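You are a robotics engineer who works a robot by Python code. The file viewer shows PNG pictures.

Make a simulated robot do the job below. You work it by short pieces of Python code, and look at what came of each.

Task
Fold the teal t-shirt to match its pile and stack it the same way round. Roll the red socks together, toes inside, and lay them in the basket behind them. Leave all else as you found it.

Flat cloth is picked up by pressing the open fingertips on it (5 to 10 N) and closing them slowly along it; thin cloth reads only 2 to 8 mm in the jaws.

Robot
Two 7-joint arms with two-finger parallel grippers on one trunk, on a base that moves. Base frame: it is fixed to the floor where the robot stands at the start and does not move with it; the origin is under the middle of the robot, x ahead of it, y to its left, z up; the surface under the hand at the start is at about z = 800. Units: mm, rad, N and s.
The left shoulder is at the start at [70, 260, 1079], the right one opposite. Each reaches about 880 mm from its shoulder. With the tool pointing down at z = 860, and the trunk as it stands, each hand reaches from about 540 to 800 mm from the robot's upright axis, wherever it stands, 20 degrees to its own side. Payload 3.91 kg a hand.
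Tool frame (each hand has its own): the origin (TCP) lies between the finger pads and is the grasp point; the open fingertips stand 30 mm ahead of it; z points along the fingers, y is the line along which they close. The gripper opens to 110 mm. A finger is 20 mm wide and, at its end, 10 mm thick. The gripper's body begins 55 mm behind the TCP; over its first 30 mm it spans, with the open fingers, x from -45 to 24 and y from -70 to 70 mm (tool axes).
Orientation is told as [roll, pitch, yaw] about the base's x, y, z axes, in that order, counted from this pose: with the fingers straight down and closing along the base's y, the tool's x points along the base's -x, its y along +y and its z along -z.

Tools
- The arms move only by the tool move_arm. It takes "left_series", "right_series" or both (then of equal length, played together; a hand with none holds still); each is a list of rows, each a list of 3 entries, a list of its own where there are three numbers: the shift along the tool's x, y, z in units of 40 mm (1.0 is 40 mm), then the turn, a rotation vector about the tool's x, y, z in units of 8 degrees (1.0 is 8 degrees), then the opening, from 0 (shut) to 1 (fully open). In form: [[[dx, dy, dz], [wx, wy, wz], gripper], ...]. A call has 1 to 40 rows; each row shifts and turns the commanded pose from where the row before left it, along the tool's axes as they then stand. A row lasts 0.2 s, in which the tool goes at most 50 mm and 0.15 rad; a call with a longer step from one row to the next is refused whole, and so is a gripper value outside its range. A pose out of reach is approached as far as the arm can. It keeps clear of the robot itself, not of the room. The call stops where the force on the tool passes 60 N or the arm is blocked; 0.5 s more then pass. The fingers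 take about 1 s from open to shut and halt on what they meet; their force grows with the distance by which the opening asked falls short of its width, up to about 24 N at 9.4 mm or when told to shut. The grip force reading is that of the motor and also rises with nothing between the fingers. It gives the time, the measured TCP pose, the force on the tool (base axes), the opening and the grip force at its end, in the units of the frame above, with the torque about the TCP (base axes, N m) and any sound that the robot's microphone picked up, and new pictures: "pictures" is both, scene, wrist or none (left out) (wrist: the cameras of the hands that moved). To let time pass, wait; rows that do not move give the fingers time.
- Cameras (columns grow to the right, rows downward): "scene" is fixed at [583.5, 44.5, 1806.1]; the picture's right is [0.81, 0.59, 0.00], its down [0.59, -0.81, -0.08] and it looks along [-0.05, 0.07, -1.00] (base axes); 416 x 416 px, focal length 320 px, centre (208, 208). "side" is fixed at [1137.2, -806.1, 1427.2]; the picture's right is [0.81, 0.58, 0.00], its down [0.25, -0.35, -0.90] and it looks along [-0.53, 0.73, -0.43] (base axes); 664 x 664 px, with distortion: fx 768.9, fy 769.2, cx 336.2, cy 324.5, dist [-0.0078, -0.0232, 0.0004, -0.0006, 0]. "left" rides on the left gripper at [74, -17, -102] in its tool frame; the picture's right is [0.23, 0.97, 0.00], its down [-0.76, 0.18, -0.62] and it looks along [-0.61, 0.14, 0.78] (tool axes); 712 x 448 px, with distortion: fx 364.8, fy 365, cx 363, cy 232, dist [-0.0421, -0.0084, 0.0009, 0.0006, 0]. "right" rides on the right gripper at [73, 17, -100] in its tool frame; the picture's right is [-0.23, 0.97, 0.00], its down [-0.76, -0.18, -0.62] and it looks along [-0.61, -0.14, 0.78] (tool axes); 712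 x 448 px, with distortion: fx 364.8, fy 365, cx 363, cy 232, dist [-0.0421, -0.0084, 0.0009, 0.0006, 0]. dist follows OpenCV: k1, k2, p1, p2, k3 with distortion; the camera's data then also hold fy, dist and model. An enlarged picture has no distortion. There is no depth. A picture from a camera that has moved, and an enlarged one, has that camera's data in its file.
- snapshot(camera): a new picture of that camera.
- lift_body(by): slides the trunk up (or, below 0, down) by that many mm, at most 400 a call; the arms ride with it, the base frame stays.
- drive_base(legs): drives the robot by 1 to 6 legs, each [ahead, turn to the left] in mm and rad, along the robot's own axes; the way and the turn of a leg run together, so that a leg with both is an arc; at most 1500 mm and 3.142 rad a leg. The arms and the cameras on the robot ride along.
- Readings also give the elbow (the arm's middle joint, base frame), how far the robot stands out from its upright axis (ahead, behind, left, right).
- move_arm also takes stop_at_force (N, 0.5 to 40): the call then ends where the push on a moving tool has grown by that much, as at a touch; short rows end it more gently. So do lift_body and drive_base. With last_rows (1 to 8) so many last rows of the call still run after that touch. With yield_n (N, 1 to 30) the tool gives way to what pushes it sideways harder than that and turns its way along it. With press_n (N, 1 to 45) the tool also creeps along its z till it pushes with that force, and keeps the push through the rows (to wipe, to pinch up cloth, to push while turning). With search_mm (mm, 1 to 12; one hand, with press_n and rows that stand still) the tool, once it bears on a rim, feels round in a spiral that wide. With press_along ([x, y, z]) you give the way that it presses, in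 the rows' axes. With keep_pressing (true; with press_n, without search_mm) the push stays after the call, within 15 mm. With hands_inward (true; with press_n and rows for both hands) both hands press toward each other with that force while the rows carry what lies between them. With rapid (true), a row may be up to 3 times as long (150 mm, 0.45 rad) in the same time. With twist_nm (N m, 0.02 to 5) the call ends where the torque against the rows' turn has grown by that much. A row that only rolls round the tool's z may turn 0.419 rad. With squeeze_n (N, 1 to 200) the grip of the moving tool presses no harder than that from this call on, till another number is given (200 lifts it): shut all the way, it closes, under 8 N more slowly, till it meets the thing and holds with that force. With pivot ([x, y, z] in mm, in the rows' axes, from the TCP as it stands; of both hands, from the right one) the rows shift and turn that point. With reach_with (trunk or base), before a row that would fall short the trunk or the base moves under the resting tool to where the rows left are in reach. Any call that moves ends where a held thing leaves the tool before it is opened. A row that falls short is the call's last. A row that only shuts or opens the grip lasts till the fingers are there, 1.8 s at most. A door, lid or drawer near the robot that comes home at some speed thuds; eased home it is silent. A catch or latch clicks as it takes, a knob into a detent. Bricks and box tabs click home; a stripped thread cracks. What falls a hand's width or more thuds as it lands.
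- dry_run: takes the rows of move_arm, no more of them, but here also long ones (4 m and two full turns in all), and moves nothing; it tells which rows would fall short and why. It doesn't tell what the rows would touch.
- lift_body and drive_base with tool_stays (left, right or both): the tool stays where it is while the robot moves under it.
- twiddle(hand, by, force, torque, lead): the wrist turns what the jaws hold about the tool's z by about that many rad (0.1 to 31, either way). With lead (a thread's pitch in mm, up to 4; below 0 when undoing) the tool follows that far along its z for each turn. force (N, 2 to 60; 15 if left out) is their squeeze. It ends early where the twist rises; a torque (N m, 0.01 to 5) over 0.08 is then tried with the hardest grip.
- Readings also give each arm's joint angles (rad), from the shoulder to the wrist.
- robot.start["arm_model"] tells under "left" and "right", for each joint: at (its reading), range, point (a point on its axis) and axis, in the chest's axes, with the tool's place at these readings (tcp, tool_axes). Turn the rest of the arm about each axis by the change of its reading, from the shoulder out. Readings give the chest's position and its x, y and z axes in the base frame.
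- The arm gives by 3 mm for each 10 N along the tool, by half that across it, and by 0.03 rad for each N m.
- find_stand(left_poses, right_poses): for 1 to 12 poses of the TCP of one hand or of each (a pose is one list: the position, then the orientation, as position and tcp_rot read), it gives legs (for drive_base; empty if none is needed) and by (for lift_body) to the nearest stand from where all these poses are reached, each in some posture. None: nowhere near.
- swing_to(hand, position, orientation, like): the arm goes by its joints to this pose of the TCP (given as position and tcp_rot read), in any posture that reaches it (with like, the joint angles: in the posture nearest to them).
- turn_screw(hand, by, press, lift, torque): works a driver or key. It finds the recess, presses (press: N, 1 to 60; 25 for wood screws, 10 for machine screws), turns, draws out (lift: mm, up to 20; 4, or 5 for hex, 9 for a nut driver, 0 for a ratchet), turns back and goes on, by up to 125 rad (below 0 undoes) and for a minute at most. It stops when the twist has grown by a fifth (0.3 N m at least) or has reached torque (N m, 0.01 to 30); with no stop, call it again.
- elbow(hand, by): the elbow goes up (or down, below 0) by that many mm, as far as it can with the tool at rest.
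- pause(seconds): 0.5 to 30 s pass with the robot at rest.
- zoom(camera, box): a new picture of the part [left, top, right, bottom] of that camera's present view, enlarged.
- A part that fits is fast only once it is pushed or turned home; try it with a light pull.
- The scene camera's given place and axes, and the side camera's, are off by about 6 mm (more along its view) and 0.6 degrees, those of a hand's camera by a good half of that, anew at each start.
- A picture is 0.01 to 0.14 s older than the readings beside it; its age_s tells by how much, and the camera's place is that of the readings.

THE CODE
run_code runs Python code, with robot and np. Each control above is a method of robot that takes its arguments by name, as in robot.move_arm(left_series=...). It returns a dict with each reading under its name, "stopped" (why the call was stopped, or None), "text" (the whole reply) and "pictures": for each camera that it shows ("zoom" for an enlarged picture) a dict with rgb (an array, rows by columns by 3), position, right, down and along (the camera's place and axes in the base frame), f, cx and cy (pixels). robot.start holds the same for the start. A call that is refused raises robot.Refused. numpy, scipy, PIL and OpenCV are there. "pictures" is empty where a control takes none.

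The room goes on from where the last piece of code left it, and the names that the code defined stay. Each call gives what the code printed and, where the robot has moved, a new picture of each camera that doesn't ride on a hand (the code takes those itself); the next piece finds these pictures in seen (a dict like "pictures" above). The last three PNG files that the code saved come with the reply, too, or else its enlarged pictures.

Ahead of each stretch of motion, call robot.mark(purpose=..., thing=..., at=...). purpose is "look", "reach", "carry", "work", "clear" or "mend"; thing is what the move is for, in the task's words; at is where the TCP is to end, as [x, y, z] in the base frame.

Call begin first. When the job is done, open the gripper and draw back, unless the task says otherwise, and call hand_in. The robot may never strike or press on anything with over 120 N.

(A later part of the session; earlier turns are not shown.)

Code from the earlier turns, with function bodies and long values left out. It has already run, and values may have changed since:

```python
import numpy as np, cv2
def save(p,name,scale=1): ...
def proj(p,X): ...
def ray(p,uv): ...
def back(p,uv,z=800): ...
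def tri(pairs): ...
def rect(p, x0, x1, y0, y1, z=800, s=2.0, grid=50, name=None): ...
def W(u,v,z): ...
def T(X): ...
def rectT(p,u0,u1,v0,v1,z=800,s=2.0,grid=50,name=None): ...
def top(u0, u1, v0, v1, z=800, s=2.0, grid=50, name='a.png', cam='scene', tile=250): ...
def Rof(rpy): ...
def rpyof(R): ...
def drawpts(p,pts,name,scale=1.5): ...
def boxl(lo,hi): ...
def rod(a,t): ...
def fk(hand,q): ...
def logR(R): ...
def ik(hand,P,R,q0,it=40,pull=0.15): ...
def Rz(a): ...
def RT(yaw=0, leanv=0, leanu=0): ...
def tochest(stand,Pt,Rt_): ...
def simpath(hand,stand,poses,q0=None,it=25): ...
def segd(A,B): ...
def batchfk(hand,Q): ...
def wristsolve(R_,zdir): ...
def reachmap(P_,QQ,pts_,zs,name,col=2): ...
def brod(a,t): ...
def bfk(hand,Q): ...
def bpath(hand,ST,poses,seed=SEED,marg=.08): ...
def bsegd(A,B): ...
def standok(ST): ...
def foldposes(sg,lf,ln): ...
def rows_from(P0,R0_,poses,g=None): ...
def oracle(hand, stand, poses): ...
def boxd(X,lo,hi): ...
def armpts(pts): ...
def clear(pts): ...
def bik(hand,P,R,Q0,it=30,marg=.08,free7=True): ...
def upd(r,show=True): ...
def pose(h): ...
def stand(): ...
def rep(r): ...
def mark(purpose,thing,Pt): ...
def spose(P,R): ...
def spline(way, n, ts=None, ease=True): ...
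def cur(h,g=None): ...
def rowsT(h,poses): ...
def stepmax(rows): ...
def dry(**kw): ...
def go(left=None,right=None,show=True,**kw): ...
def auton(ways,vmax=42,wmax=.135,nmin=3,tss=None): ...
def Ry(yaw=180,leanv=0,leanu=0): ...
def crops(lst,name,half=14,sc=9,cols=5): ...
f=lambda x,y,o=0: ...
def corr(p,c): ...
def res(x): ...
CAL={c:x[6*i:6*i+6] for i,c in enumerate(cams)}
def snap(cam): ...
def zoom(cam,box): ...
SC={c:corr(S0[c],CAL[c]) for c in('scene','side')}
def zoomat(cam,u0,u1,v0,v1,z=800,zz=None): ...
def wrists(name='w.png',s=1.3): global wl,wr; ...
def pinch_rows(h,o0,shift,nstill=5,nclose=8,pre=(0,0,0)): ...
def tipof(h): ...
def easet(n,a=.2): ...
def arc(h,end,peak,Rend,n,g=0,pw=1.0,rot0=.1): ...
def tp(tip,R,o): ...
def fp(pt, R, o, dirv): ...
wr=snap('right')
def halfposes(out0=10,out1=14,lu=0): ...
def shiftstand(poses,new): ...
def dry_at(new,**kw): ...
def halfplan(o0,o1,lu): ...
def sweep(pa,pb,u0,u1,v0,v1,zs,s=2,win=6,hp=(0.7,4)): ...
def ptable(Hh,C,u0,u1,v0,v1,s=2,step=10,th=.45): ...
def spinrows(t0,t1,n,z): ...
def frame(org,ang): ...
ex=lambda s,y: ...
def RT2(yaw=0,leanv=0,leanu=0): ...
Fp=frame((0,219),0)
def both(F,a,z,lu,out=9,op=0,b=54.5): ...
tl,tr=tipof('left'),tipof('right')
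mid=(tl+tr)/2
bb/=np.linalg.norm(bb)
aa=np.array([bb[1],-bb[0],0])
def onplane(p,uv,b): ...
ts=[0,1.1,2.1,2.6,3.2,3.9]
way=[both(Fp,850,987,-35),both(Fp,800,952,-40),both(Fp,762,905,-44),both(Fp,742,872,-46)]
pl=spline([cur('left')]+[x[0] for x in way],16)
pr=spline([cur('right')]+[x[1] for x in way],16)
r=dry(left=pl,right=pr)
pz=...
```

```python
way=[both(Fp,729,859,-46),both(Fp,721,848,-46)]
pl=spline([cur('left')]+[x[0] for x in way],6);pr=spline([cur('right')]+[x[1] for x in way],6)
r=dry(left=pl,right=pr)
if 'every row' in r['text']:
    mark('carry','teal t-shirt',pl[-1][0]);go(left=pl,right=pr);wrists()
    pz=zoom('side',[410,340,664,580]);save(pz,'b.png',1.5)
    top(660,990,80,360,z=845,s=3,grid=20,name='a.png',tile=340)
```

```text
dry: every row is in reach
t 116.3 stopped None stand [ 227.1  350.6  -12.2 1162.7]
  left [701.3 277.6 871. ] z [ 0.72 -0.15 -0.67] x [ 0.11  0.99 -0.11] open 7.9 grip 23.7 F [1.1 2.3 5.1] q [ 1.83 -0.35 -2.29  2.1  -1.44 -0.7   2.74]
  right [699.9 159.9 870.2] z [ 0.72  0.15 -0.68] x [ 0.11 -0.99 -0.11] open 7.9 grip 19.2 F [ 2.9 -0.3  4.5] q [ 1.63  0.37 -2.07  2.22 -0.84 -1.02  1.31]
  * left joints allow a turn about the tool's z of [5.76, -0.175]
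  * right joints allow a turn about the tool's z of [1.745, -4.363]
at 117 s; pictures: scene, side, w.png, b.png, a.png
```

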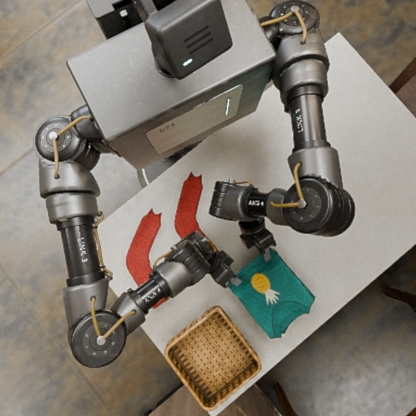

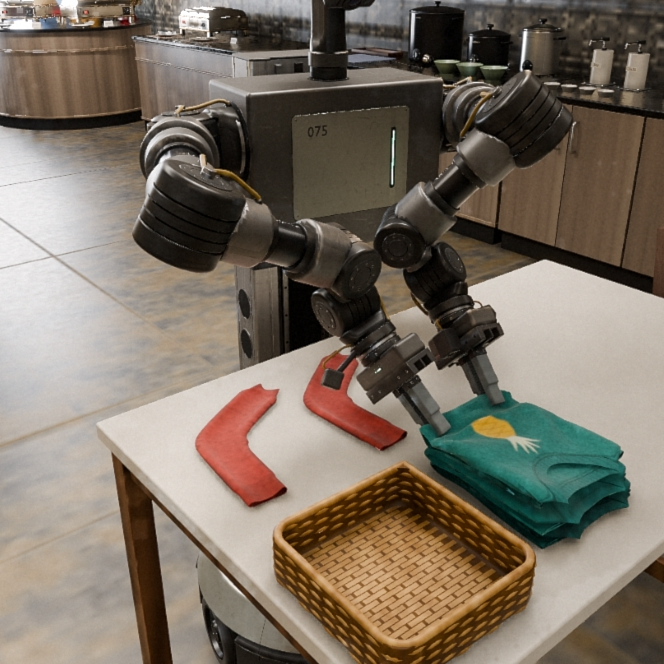

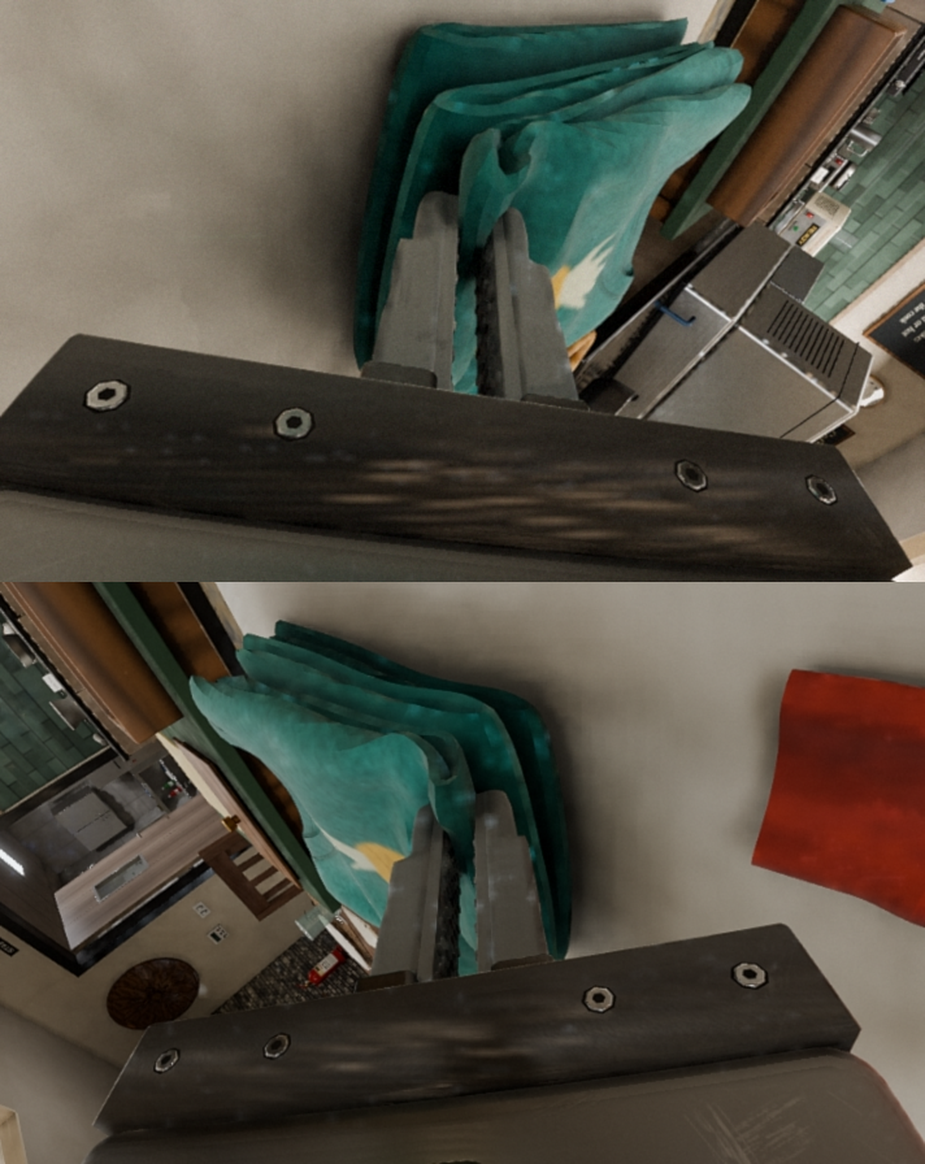

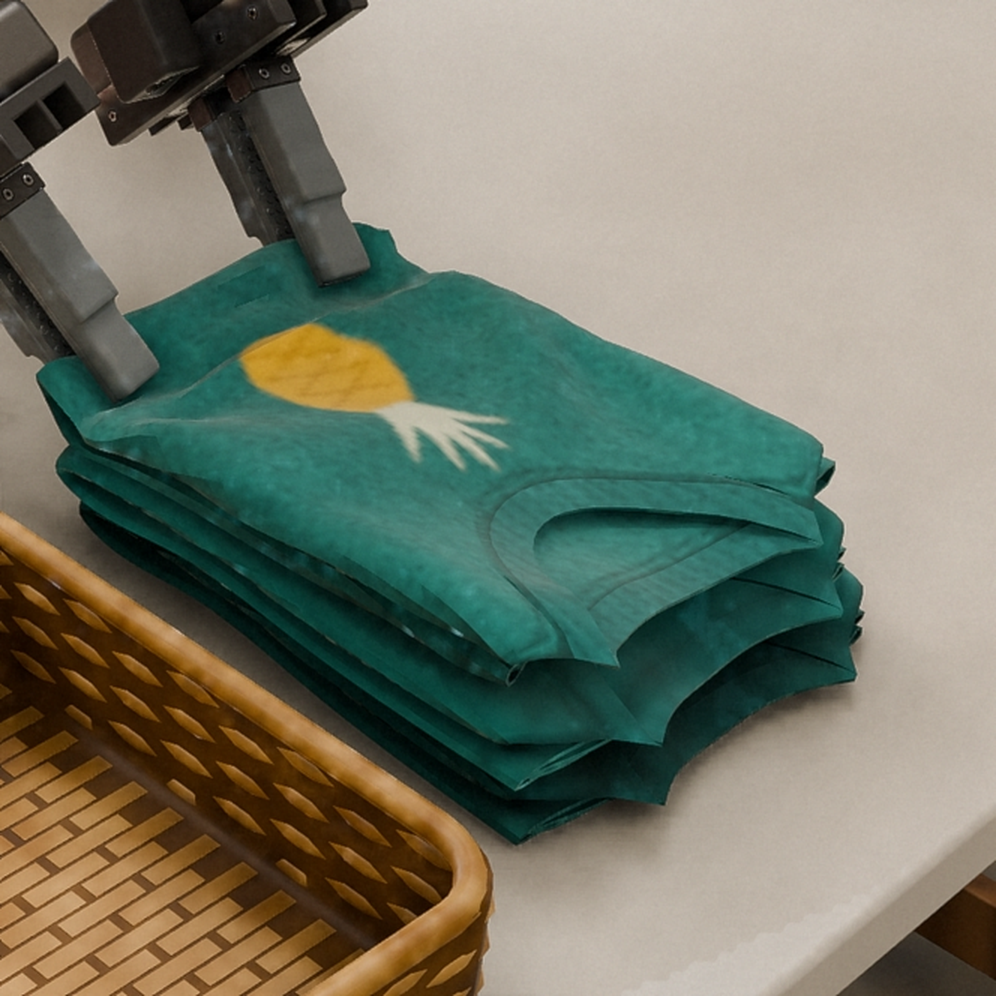

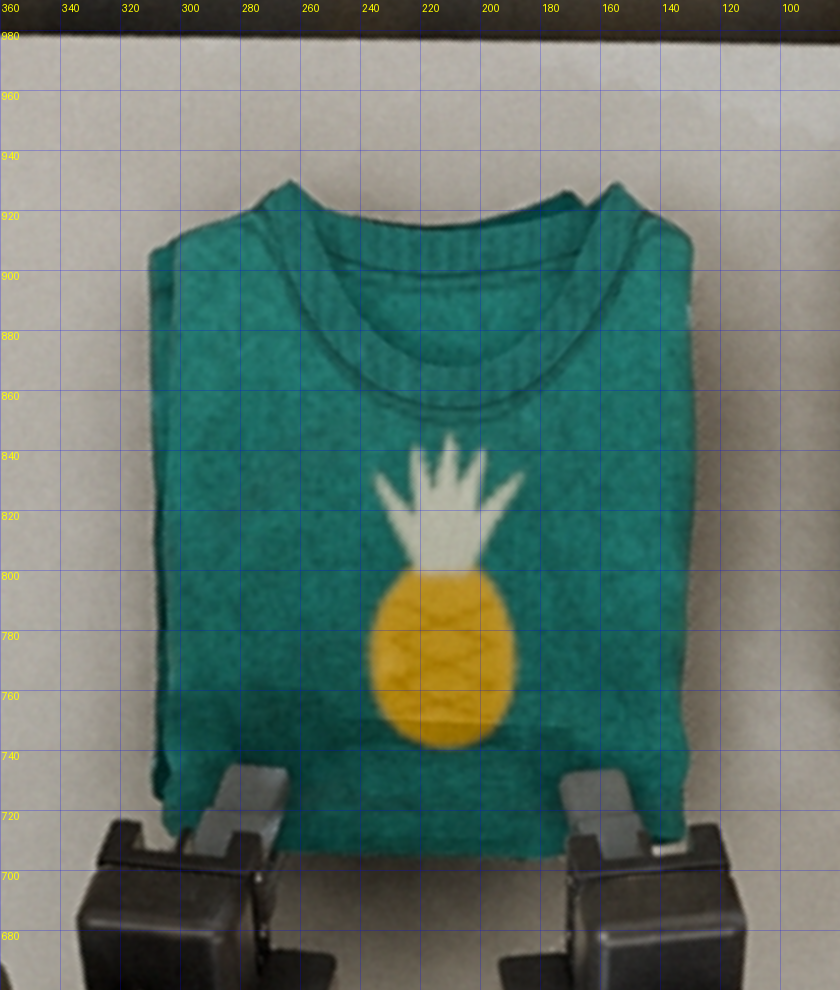

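```python
def lowf(a,z,lu,op,b=54.5,out=9):
    l=fp((a,219+b,z),RT2(270,out,lu),op,(-1,0,0));r=fp((a,219-b,z),RT2(90,-out,lu),op,(-1,0,0));return l,r
for h in('left','right'):
    P,R=pose(h);y=R[:,1]*np.sign(R[:,1]@np.array([-1,0,0]));print(h,np.round(tipof(h)+y*4,1))
way=[lowf(721,850,-45,8),lowf(720,849,-43,38),lowf(690,849,-38,44,56),lowf(655,875,-28,44,66),lowf(630,905,-18,44,85)]
ts=[0,.25,1.1,1.9,2.6,3.3]
L=[cur('left',7.9/110)]+[x[0] for x in way];Rr=[cur('right',7.9/110)]+[x[1] for x in way]
pl=spline(L,15,ts,ease=False);pr=spline(Rr,15,ts,ease=False)
pl[0]=(pl[0][0],pl[0][1],0);pr[0]=(pr[0][0],pr[0][1],0)
print([round(p[2]*110) for p in pl]);r=dry(left=pl,right=pr)
if 'every row' in r['text']:
    mark('clear','teal t-shirt',pl[-1][0]);go(left=pl,right=pr);wrists()
    pz=zoom('side',[410,340,664,580]);save(pz,'b.png',1.5)
    top(660,990,80,360,z=848,s=3,grid=20,name='a.png',tile=340)
```

```text
left [720.2 273.  847.9]
right [718.7 164.5 846.9]
[0, 15, 22, 30, 38, 40, 41, 43, 44, 44, 44, 44, 44, 44, 44]
dry: every row is in reach
t 120.0 stopped None stand [ 227.1  350.6  -12.2 1163.3]
  left [640.6 308.5 938.7] z [ 0.3  -0.16 -0.94] x [ 0.05  0.99 -0.15] open 44.2 grip 0.1 F [-0.3  0.7 -0.9] q [ 1.99  0.05 -1.94  2.29 -1.16 -0.22  2.39]
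  right [642.2 129.2 939.1] z [ 0.3   0.16 -0.94] x [ 0.05 -0.99 -0.15] open 44.2 grip 0.0 F [ 0.5 -0.2 -0.3] q [ 1.94  0.46 -1.98  2.28 -1.01 -0.2   1.52]
  * left joints allow a turn about the tool's z of [5.236, -0.524]
  * right joints allow a turn about the tool's z of [1.396, -4.538]
at 120 s; pictures: scene, side, w.png, b.png, a.png
```

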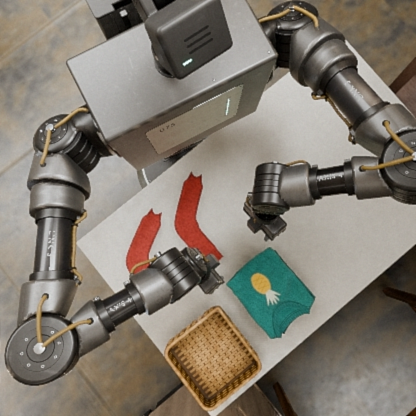

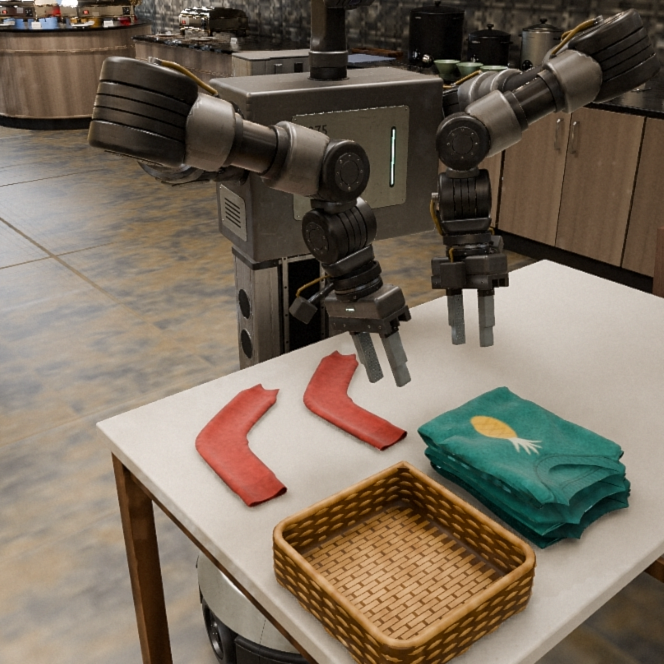

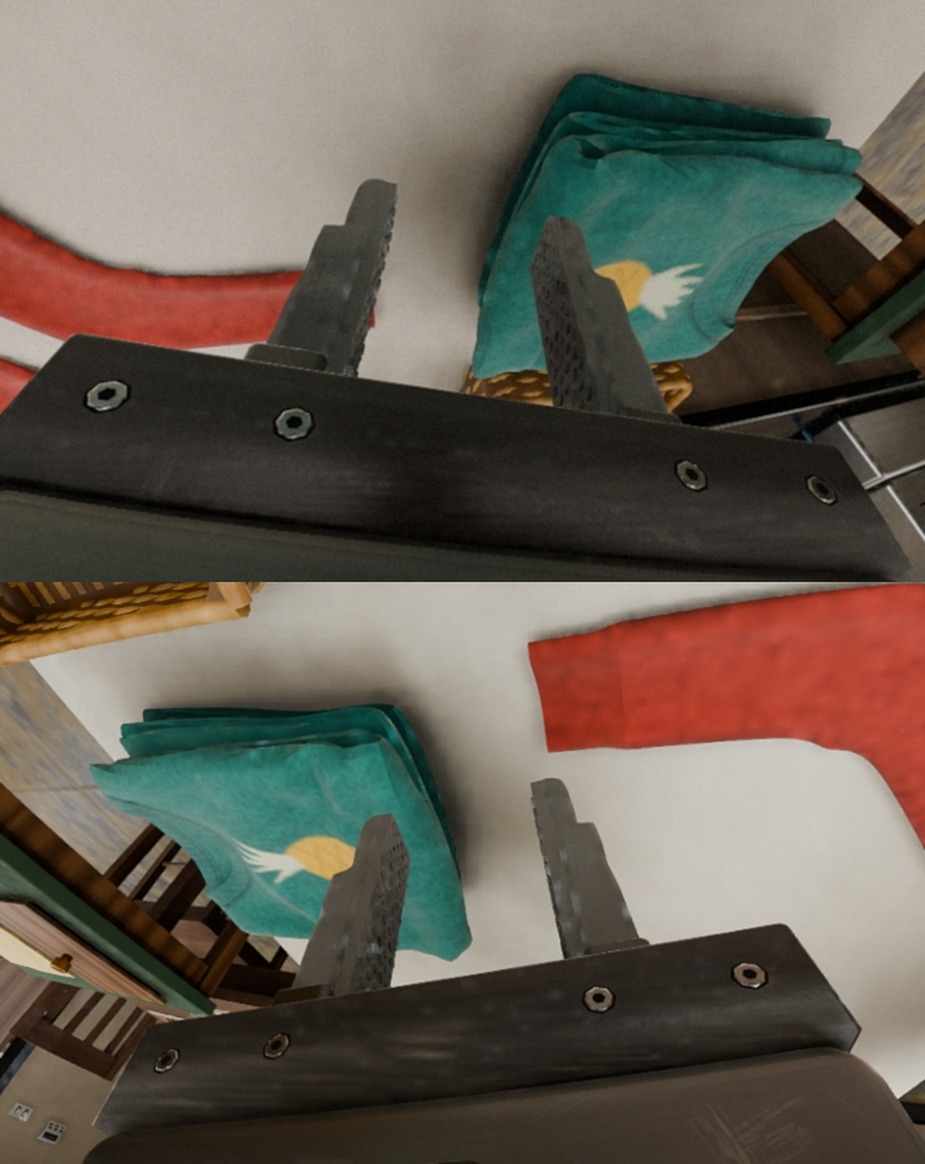

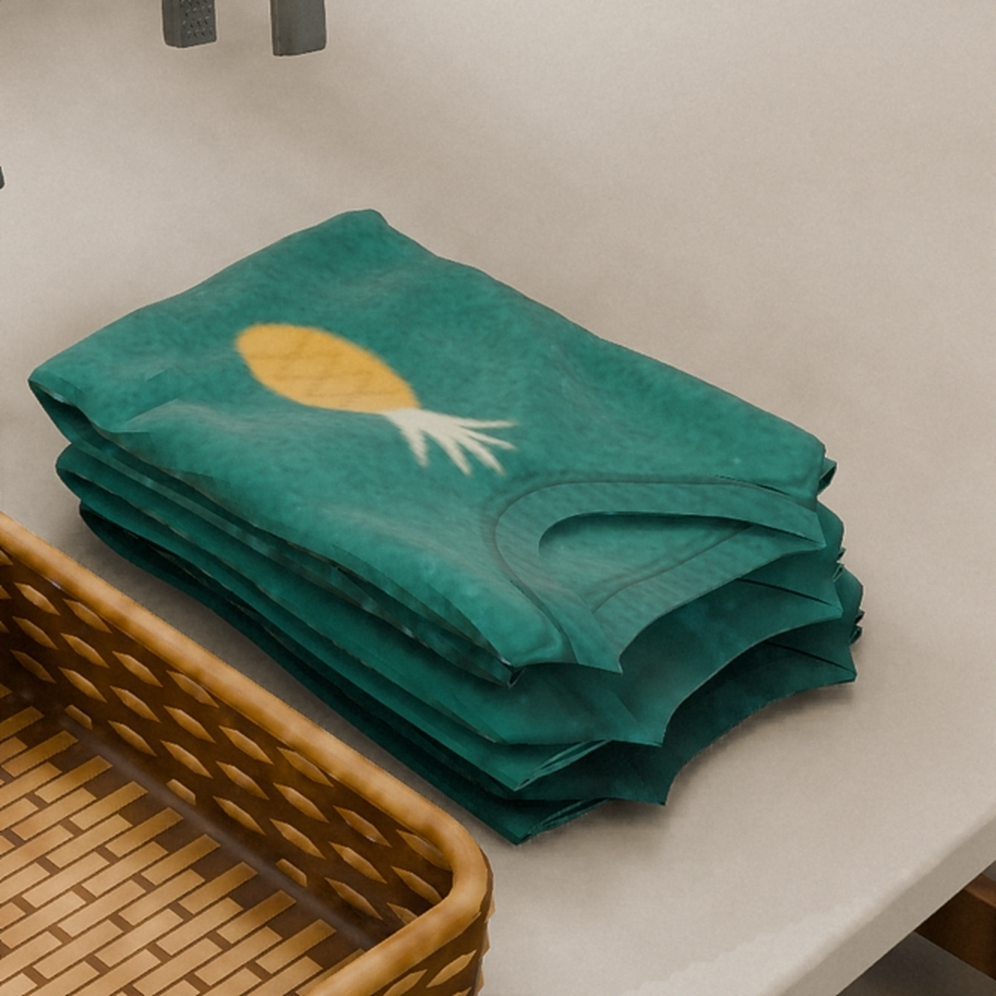

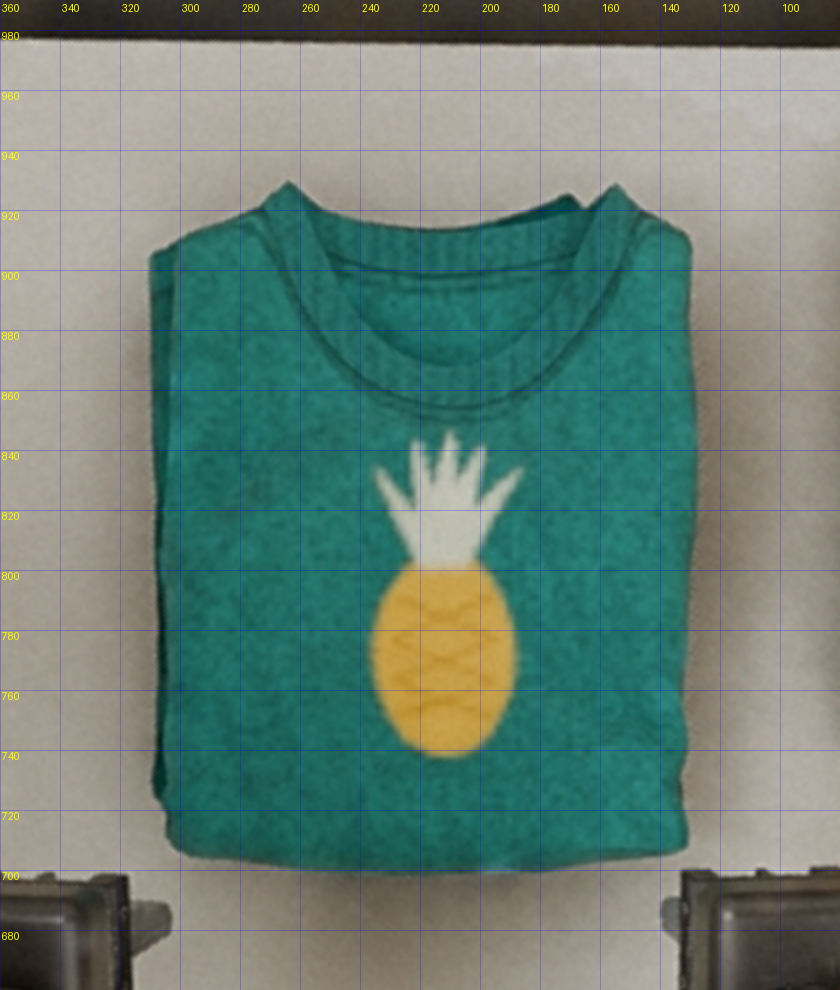

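```python
im=rectT(SC['scene'],330,700,-130,330,z=804,s=2,grid=0)
def redmask(im): 
    x=im.astype(float);return (x[...,0]>1.7*x[...,1])&(x[...,0]>70)
raw=top(330,700,-130,330,z=804,s=2,grid=50,name='a.png')
ims=[rectT(corr(robot.start['pictures']['scene'],CAL['scene']),330,700,-130,330,z=804,s=2,grid=0)]
m=redmask(ims[0]).astype(np.uint8);n,lab=cv2.connectedComponents(m);outl=[]
for i in range(1,n):
    if (lab==i).sum()>3000:
        c=cv2.findContours((lab==i).astype(np.uint8),0,1)[0][0][:,0];outl.append(np.c_[700-(c[:,1]+.5)/2,330-(c[:,0]+.5)/2])
outl.sort(key=lambda c:-c[:,1].mean());SA,SB=outl
from scipy.spatial import cKDTree
def icp(B,A,ang=0):
    Rr=Rz(np.radians(ang))[:2,:2];t=A.mean(0)-Rr@B.mean(0);tr=cKDTree(A)
    for _ in range(60):
        d,j=tr.query(B@Rr.T+t);Hm=(B-B.mean(0)).T@(A[j]-A[j].mean(0));uu,_,vv=np.linalg.svd(Hm);Rr=vv.T@uu.T;t=A[j].mean(0)-Rr@B.mean(0)
    return Rr,t,d.mean()
RBA,tBA,e=icp(SB,SA,7);print('B->A',np.degrees(np.arctan2(RBA[1,0],RBA[0,0])),tBA,e)
# lean range of the right hand: rolling direction psi in the robot's frame
def Rroll(psi,lean,flip=0): return Rz(np.radians(psi))@RT2(270 if flip else 90,0,lean)
g=np.array([[-x,-y,0,zc] for zc in(1100,1200,1300,1400) for x in range(250,701,75) for y in range(-450,101,75)],float)
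for psi in(-135,-90,-60,-30,0,180):
    out=[]
    for sgn,mx in((1,60),(-1,50)):
        leans=[0]+[sgn*k for k in range(20,mx+1,10)]
        A=bpath('right',g,[tp((0,0,815),Rroll(psi,l),0)[:2] for l in leans],marg=.05)
        ok=np.cumprod([x[1]<3 for x in A],0);out.append(np.array([-99]+[abs(l) for l in leans])[ok.sum(0)])
    sc=np.minimum(out[0],55)+np.minimum(out[1],45);o=np.argsort(-sc+g[:,3]*1e-3)
    print('psi',psi,'n full',(sc>=100).sum(),'n>=85',(sc>=85).sum(),[(int(-g[i,0]),int(-g[i,1]),int(g[i,3]),int(out[0][i]),int(out[1][i])) for i in o[:9]])
```

```text
B->A 9.012426946982796 [ 11.20330466 111.13979744] 0.40845051166861773
psi -135 n full 21 n>=85 73 [(250, -450, 1200, 60, 50), (325, -375, 1200, 60, 50), (400, -225, 1200, 60, 50), (250, -450, 1300, 60, 50), (325, -450, 1300, 60, 50), (325, -375, 1300, 60, 50), (325, -300, 1300, 60, 50), (250, -150, 1300, 60, 50), (250, -375, 1300, 60, 50)]
psi -90 n full 10 n>=85 96 [(400, -300, 1100, 60, 50), (475, -225, 1100, 60, 50), (400, -225, 1100, 60, 50), (325, -225, 1200, 60, 50), (400, -225, 1200, 60, 50), (475, -450, 1300, 60, 50), (550, -375, 1300, 60, 50), (400, -375, 1400, 60, 50), (400, -450, 1400, 60, 50)]
psi -60 n full 6 n>=85 65 [(475, -225, 1100, 60, 50), (625, -225, 1100, 60, 50), (550, -300, 1100, 60, 50), (550, -225, 1100, 60, 50), (250, -450, 1400, 60, 50), (325, -450, 1400, 60, 50), (550, -150, 1100, 60, 40), (475, -150, 1100, 60, 40), (625, -150, 1100, 60, 40)]
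psi -30 n full 3 n>=85 31 [(250, -450, 1300, 60, 50), (250, -375, 1400, 60, 50), (250, -300, 1400, 60, 50), (475, -150, 1100, 60, 40), (250, -375, 1300, 60, 40), (400, -375, 1300, 50, 50), (325, -450, 1300, 50, 50), (250, -450, 1400, 50, 50), (400, -225, 1400, 50, 50)]
psi 0 n full 5 n>=85 26 [(250, -450, 1300, 60, 50), (250, -375, 1300, 60, 50), (325, -300, 1300, 60, 50), (250, -375, 1400, 60, 50), (250, -300, 1400, 60, 50), (325, -450, 1200, 50, 50), (325, -375, 1300, 50, 50), (325, -450, 1300, 50, 50), (250, -300, 1300, 60, 40)]
psi 180 n full 14 n>=85 38 [(325, -450, 1200, 60, 50), (250, -450, 1300, 60, 50), (325, -450, 1300, 60, 50), (325, -375, 1300, 60, 50), (250, -375, 1300, 60, 50), (325, -300, 1300, 60, 50), (400, -225, 1300, 60, 50), (325, -300, 1400, 60, 50), (250, -375, 1400, 60, 50)]
at 120 s; pictures: a.png
```

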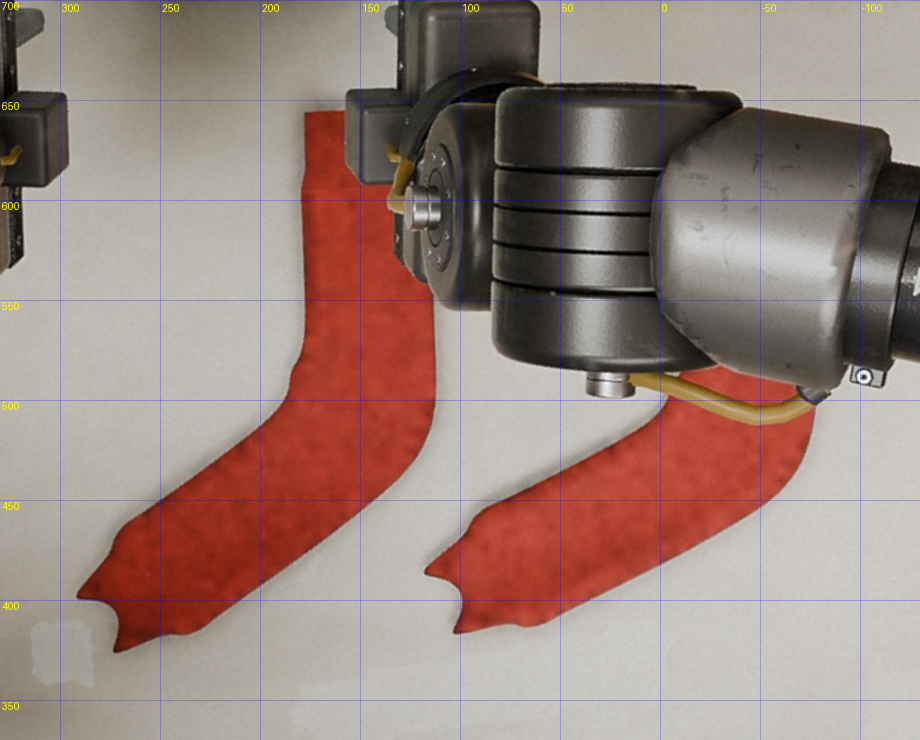

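```python
# centre line of sock A
def section(S,P,ang):
    d=np.array([np.cos(np.radians(ang)),np.sin(np.radians(ang))]);nn=np.array([-d[1],d[0]]);r=S-P;k=(abs(r@d)<1.2)&(abs(r@nn)<50);x=r[k]@nn
    return np.round(P+nn*(x.max()+x.min())/2,1),round(x.max()-x.min(),1)
for P,an in(((412,245),-54),((440,208),-54),((465,175),-54),((490,152),-27),((530,146),0),((570,148),0),((615,150),0)): print(section(SA,np.array(P,float),an))
print(SA[:,0].max())
toB=lambda p:(np.array(p,float)-tBA)@RBA
Atoe,Acuff=np.array([415,243.]),np.array([612,149.5]);Btoe,Bcuff=toB(Atoe),toB(Acuff);print(Btoe,Bcuff)
g=np.array(np.meshgrid([-40,20,80,140],np.arange(-60,421,60),np.arange(-50,46,6),[1164],indexing='ij')).reshape(4,-1).T.astype(float);g=g[standok(g)]
pt=[tp((*Btoe,803),RT(),0)[:2],tp((*(Btoe+Atoe)/2,870),RT(),0)[:2],tp((*Atoe,812),RT(),0)[:2]]
pc=[tp((*Bcuff,803),RT(),0)[:2],tp((*(Bcuff+Acuff)/2,870),RT(),0)[:2],tp((*Acuff,812),RT(),0)[:2]]
for ht,hc in(('left','right'),('right','left')):
    A=bpath(ht,g,pt);B=bpath(hc,g,pc);E=np.array([x[1] for x in A+B]).T.max(1);D=np.min([bsegd(x[2],y[2]) for x,y in zip(A,B)],0)
    print('toe',ht,[(tuple(int(k) for k in g[i,:3]),int(D[i])) for i in np.where((E<3)&(D>150))[0]])
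```

```text
(array([413.5, 246.1]), np.float64(60.4))
(array([440.5, 208.4]), np.float64(59.8))
(array([465.3, 175.2]), np.float64(60.5))
(array([490.6, 153.1]), np.float64(68.4))
(array([530. , 145.5]), np.float64(60.5))
(array([570., 146.]), np.float64(58.5))
(array([615., 148.]), np.float64(54.5))
644.75
[419.46730503  66.97808747] [599.3885677  -56.22738821]
toe left [((-40, -60, 28), 183), ((-40, 0, 16), 163), ((-40, 0, 22), 189), ((-40, 60, 10), 162), ((-40, 60, 16), 191), ((-40, 120, 4), 154), ((20, 0, 16), 190), ((20, 0, 22), 200), ((20, 60, 10), 190), ((20, 60, 16), 199), ((20, 120, -2), 177), ((20, 120, 4), 189), ((20, 180, -2), 188), ((20, 240, -8), 177), ((80, 120, -2), 182), ((80, 120, 4), 191), ((80, 180, -8), 183), ((80, 180, -2), 192), ((80, 240, -14), 176), ((80, 300, -20), 172)]
toe right []
at 120 s; pictures: none, as the robot has not moved
```

```python
tgt=np.array([15,-45.]);u,v,hd,_=stand()
for h_ in(22,26,30):
    st_=np.array([[*tgt,h_,1164]]);A=bpath('left',st_,pt);B=bpath('right',st_,pc);print(h_,np.round([x[1][0] for x in A+B]),np.round(min(bsegd(x[2],y[2])[0] for x,y in zip(A,B))))
b=np.degrees(np.arctan2(v-tgt[1],u-tgt[0]));d=np.hypot(v-tgt[1],u-tgt[0]);print(b,d)
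mark('reach','red socks',(419,67,860))
upd(robot.drive_base(legs=[[0,float(np.radians(b-hd))],[-float(d),0],[0,float(np.radians(25-b))]]))
top(330,700,-130,330,z=804,s=2,grid=50,name='a.png')
```

```text
22 [0. 0. 0. 0. 0. 0.] 192.0
26 [0. 0. 0. 0. 0. 0.] 200.0
30 [0. 0. 0. 0. 0. 0.] 205.0
61.795594285263014 448.85698991922993
t 129.8 stopped stopped in leg 2: the robot was blocked (the scanner: something stands in the base's way); the commanded pose is now the measured one stand [  70.4   84.2   59.5 1163.3]
  left [238.9 463.8 938.4] z [ 0.24  0.23 -0.94] x [-0.92  0.35 -0.15] open 44.2 grip 0.1 F [-1.  -0.  -0.5] q [ 1.99  0.05 -1.94  2.29 -1.16 -0.22  2.39]
  right [410.3 408.9 938.8] z [-0.06  0.33 -0.94] x [ 0.95 -0.26 -0.15] open 44.2 grip 0.1 F [ 0.1  0.1 -0.2] q [ 1.94  0.46 -1.98  2.28 -1.01 -0.2   1.52]
  * stops so far 1
at 130 s; pictures: scene, side, a.png
```

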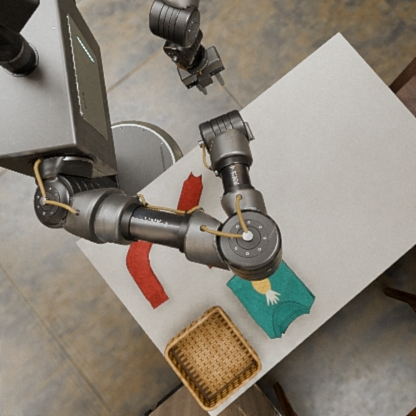

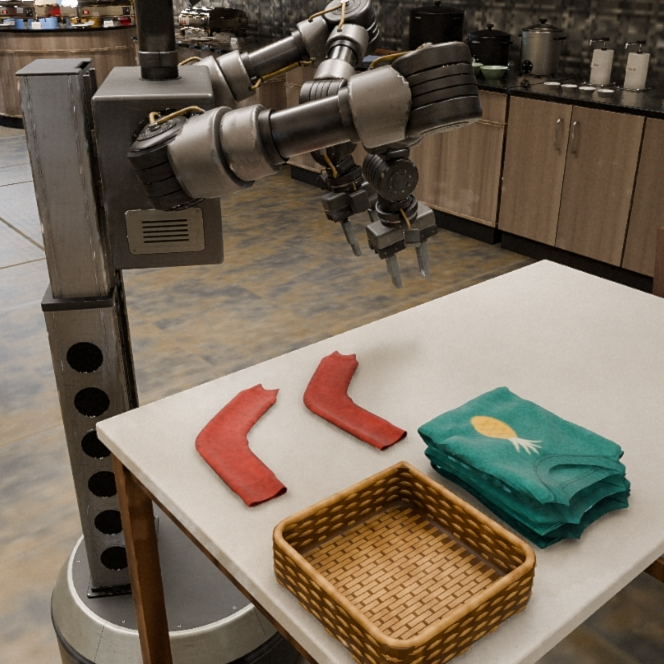

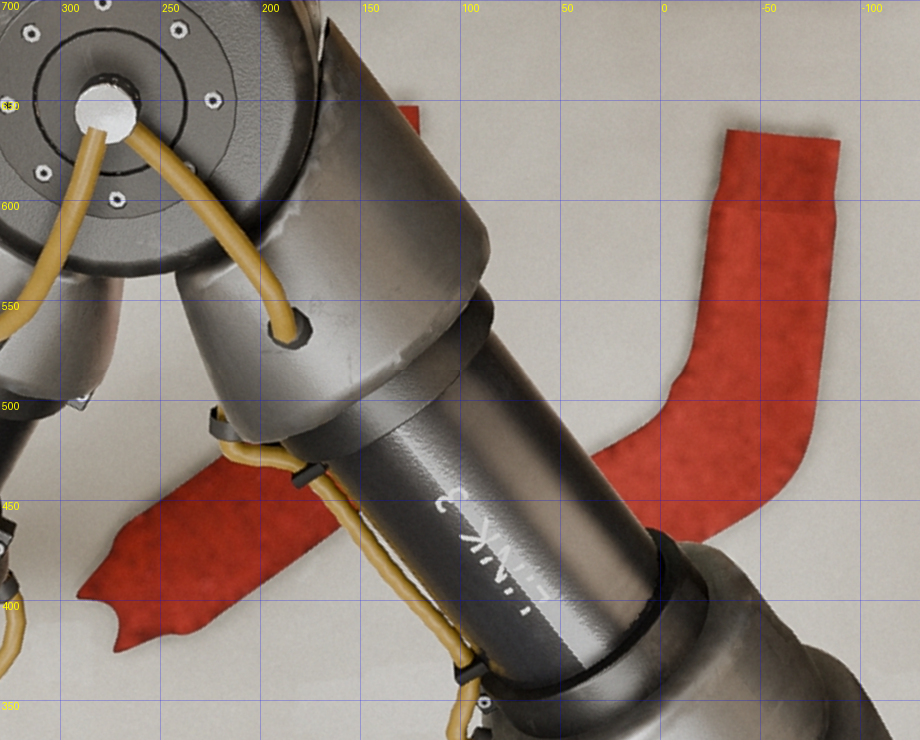

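```python
flips=[((405,255),-54,-10,55),((435,215),-54,-35,55),((480,165),-30,-40,55),((520,150),0,-40,50)]
for uu,vv in((70,84),(20,79),(-30,74)):
    g=np.array([[uu,vv,h_,1164] for h_ in range(0,24,3)],float);A=bpath('left',g,pt);B=bpath('right',g,pc);E=np.array([x[1] for x in A+B]).T.max(1)
    print((uu,vv),'transfer headings',g[E<3,2],np.round(np.min([bsegd(x[2],y[2]) for x,y in zip(A,B)],0)[E<3]))
    for zc_ in(1110,1164,1230,1300):
        g=np.array([[uu,vv,h_,zc_] for h_ in range(15,76,5)],float);s=f'   zc {zc_}'
        for P,psi,l0,l1 in flips:
            d=np.array([np.cos(np.radians(psi)),np.sin(np.radians(psi))])
            ps=[tp((*(P+d*k),z),Rroll(psi,l,1),0)[:2] for k,z,l in((0,840,0),(0,808,l0),(20,850,0),(40,835,l1*.6),(55,825,l1))]
            E=np.array([x[1] for x in bpath('right',g,ps,marg=.04)]).max(0);s+=f' | {g[E<4,2].astype(int)}'
        print(s)
```

```text
(70, 84) transfer headings [ 0.  3.  6.  9. 12.] [179. 185. 190. 194. 198.]
   zc 1110 | [20 25 30 35 40] | [35 40] | [35 40] | []
   zc 1164 | [20 25 30 35 40 45] | [35 40 45] | [35 40 45] | []
   zc 1230 | [20 25 30 35 40 45 50 55] | [35 40 45 50] | [40 45 50] | []
   zc 1300 | [20 25 30 35 40 45 50 55 60 65 70] | [40 45 50 55 60 65] | [40] | []
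(20, 79) transfer headings [ 3.  6.  9. 12. 15.] [178. 186. 192. 197. 201.]
   zc 1110 | [20 25 30 35 40 45 50] | [35 40 45 50] | [30 35 40 45 50] | [35]
   zc 1164 | [20 25 30 35 40 45 50 55] | [35 40 45 50] | [30 35 40 45 50] | [35]
   zc 1230 | [15 20 25 30 35 40 45 50 55 60 65] | [35 40 45 50 55 60] | [30 35 40 45 50 55] | []
   zc 1300 | [20 25 30 35 40 45 50 55 60 65 70 75] | [35 40 45 50 55 60 65 70 75] | [30 35 40 45 50] | []
(-30, 74) transfer headings [ 9. 12.] [169. 186.]
   zc 1110 | [15 20 25 30 35 40 45 50 55 60] | [30 35 40 45 50 55] | [25 30 35 40 45 50 55] | []
   zc 1164 | [15 20 25 30 35 40 45 50 55 60 65] | [30 35 40 45 50 55 60] | [25 30 35 40 45 50 55] | []
   zc 1230 | [15 20 25 30 35 40 45 50 55 60 65 70] | [30 35 40 45 50 55 60 65 70] | [25 30 35 40 45 50 55] | []
   zc 1300 | [20 25 30 35 40 45 50 55 60 65 70 75] | [30 35 40 45 50 55 60 65 70 75] | [25 30 35 40 45 50 55 60] | []
at 130 s; pictures: none, as the robot has not moved
```

```python
mark('reach','red socks',(419,67,860))
upd(robot.drive_base(legs=[[0,float(np.radians(9-stand()[2]))],[-45,0]]))
def Rs(psi,flip,lean=0,side=0): return Rz(np.radians(psi))@RT2(270 if flip else 90,side,lean)
L=[cur('left'),tp((*(Btoe+[0,20]),850),Rs(-55,1),36),tp((*Btoe,822),Rs(-63,1),36)]
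Rr=[cur('right'),tp((*(Bcuff+[-20,-10]),865),Rs(-5,0),36),tp((*Bcuff,822),Rs(-9,0),36)]
pl,pr=auton([L,Rr],vmax=36)
exL=[tp((*Btoe,802),Rs(-63,1),0),tp((*(Btoe+Atoe)/2,880),Rs(-58,1),0),tp((*Atoe,812),Rs(-54,1),0)]
exR=[tp((*Bcuff,802),Rs(-9,0),0),tp((*(Bcuff+Acuff)/2,880),Rs(-4,0),0),tp((*Acuff,812),Rs(0,0),0)]
print(len(pl));r=dry(left=pl+exL,right=pr+exR)
if 'every row' in r['text']:
    go(left=pl,right=pr);wrists();save(zoom('side',[170,320,430,540]),'b.png',1.4)
```

```text
t 133.6 stopped None stand [  28.5   76.4    9.1 1163.2]
  left [428.1 190.3 937.7] z [ 0.33 -0.04 -0.94] x [-0.32  0.94 -0.15] open 44.2 grip 0.0 F [-0.4  0.9 -1.1] q [ 1.99  0.05 -1.94  2.29 -1.16 -0.22  2.39]
  right [495.3  23.  937.8] z [ 0.22  0.26 -0.94] x [ 0.41 -0.9  -0.15] open 44.2 grip 0.1 F [ 0.8  0.2 -0.5] q [ 1.94  0.46 -1.98  2.28 -1.01 -0.2   1.52]
  * stops so far 1
14
dry: every row is in reach
t 136.9 stopped None stand [  28.5   76.4    9.1 1162.9]
  left [418.2  67.2 852.4] z [ 0. -0. -1.] x [0.89 0.45 0.  ] open 35.0 grip 0.2 F [ 0.1  0.2 -0.4] q [ 1.81 -0.27 -2.01  1.77 -1.03  0.13  0.76]
  right [598.  -56.3 852.7] z [ 0. -0. -1.] x [-0.15 -0.99  0.  ] open 35.3 grip 0.1 F [ 0.6 -0.  -0.2] q [ 1.78  0.44 -2.11  1.68 -1.11  0.13  1.54]
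  * left joints allow a turn about the tool's z of [2.094, -2.269]
  * right joints allow a turn about the tool's z of [1.571, -4.712]
  * stops so far 1
at 137 s; pictures: scene, side, w.png, b.png
```

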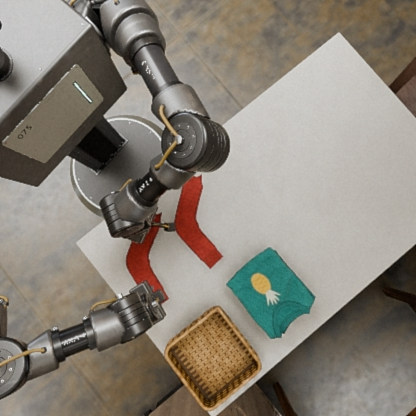

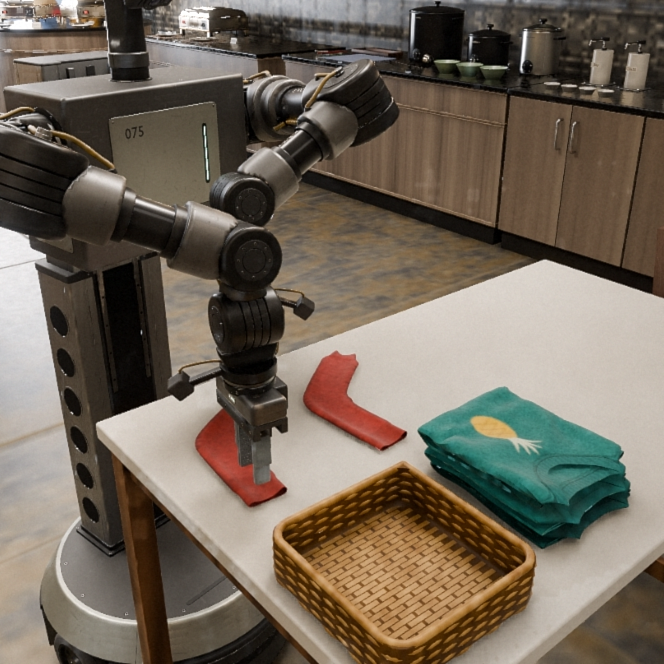

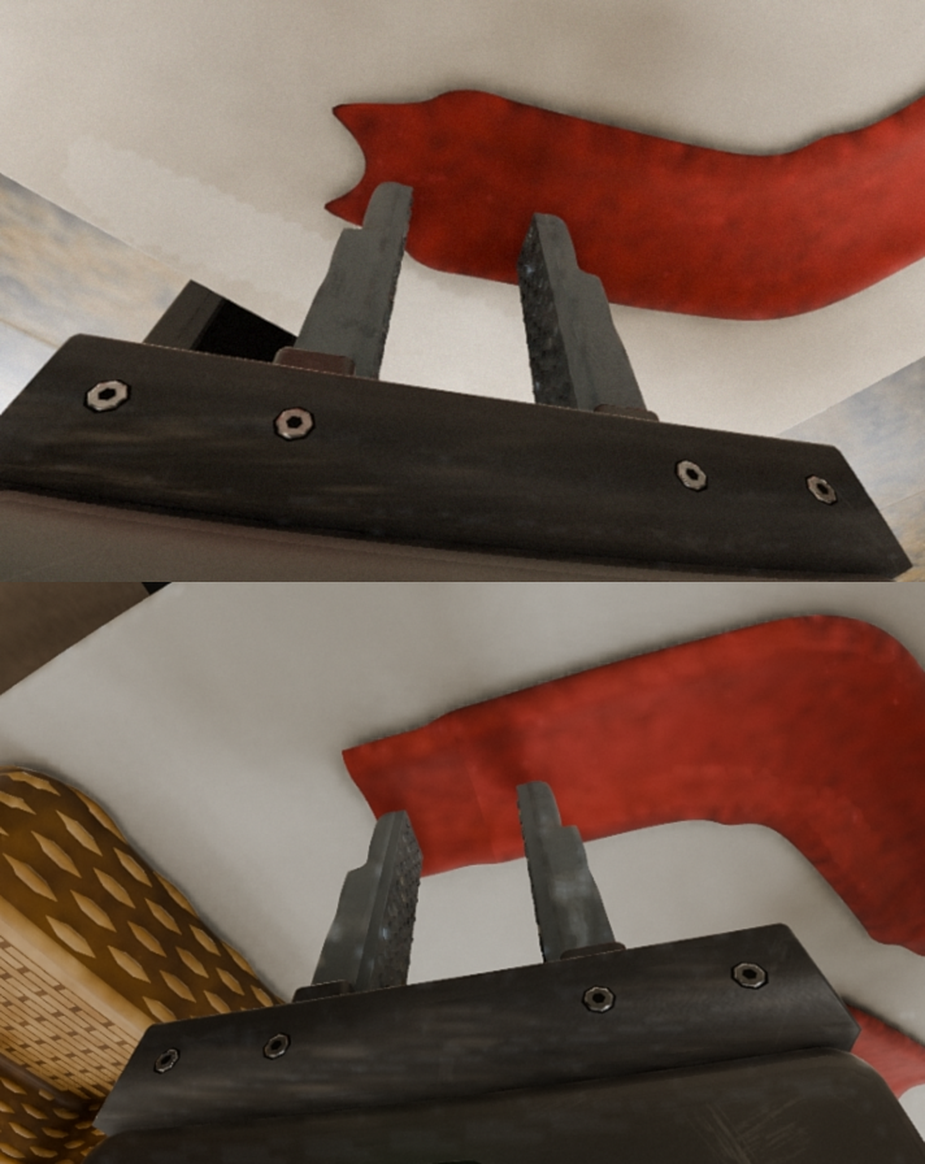

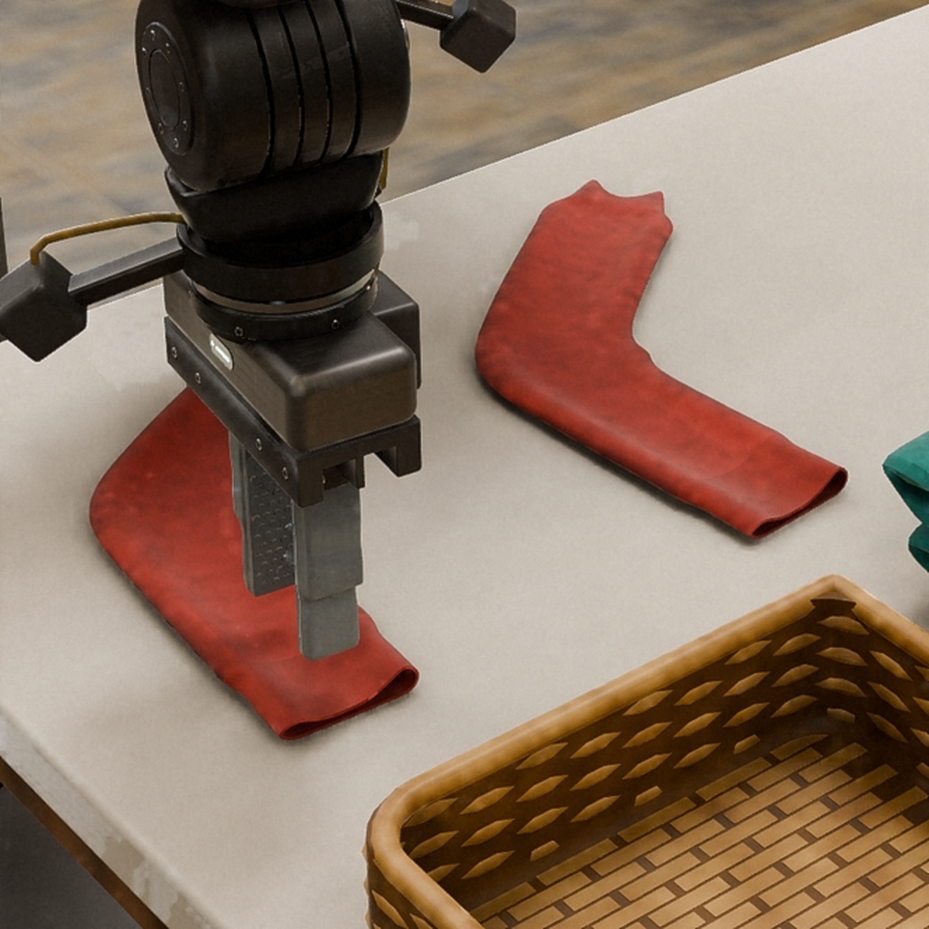

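```python
dirv=lambda a:np.array([np.cos(np.radians(a)),np.sin(np.radians(a)),0])
mark('work','red socks',(*Btoe,832))
go(left=spline([cur('left'),tp((*Btoe,807),Rs(-63,1),36)],2,ease=False),right=spline([cur('right'),tp((*Bcuff,807),Rs(-9,0),36)],2,ease=False),show=False)
r=go(left=pinch_rows('left',36,dirv(-63)*17,nstill=4,nclose=6),right=pinch_rows('right',36,-dirv(-9)*17,nstill=4,nclose=6),press_n=6)
wrists();save(zoom('side',[170,350,330,520]),'b.png',1.4)
```

```text
t 140.5 stopped None stand [  28.5   76.4    9.1 1163.8]
  left [426.2  52.2 832.2] z [-0.    0.01 -1.  ] x [0.89 0.46 0.  ] open 3.3 grip 20.5 F [-0.6  1.7  4.5] q [ 1.77 -0.33 -2.06  1.66 -1.01  0.14  0.72]
  right [582.8 -52.6 831.7] z [ 0.  0. -1.] x [-0.15 -0.99 -0.  ] open 3.3 grip 24.7 F [2.1 0.3 6.1] q [ 1.73  0.44 -2.1   1.72 -1.09  0.07  1.57]
  * left joints allow a turn about the tool's z of [1.396, -2.443]
  * right joints allow a turn about the tool's z of [1.396, -4.712]
  * stops so far 1
at 141 s; pictures: scene, side, w.png, b.png
```

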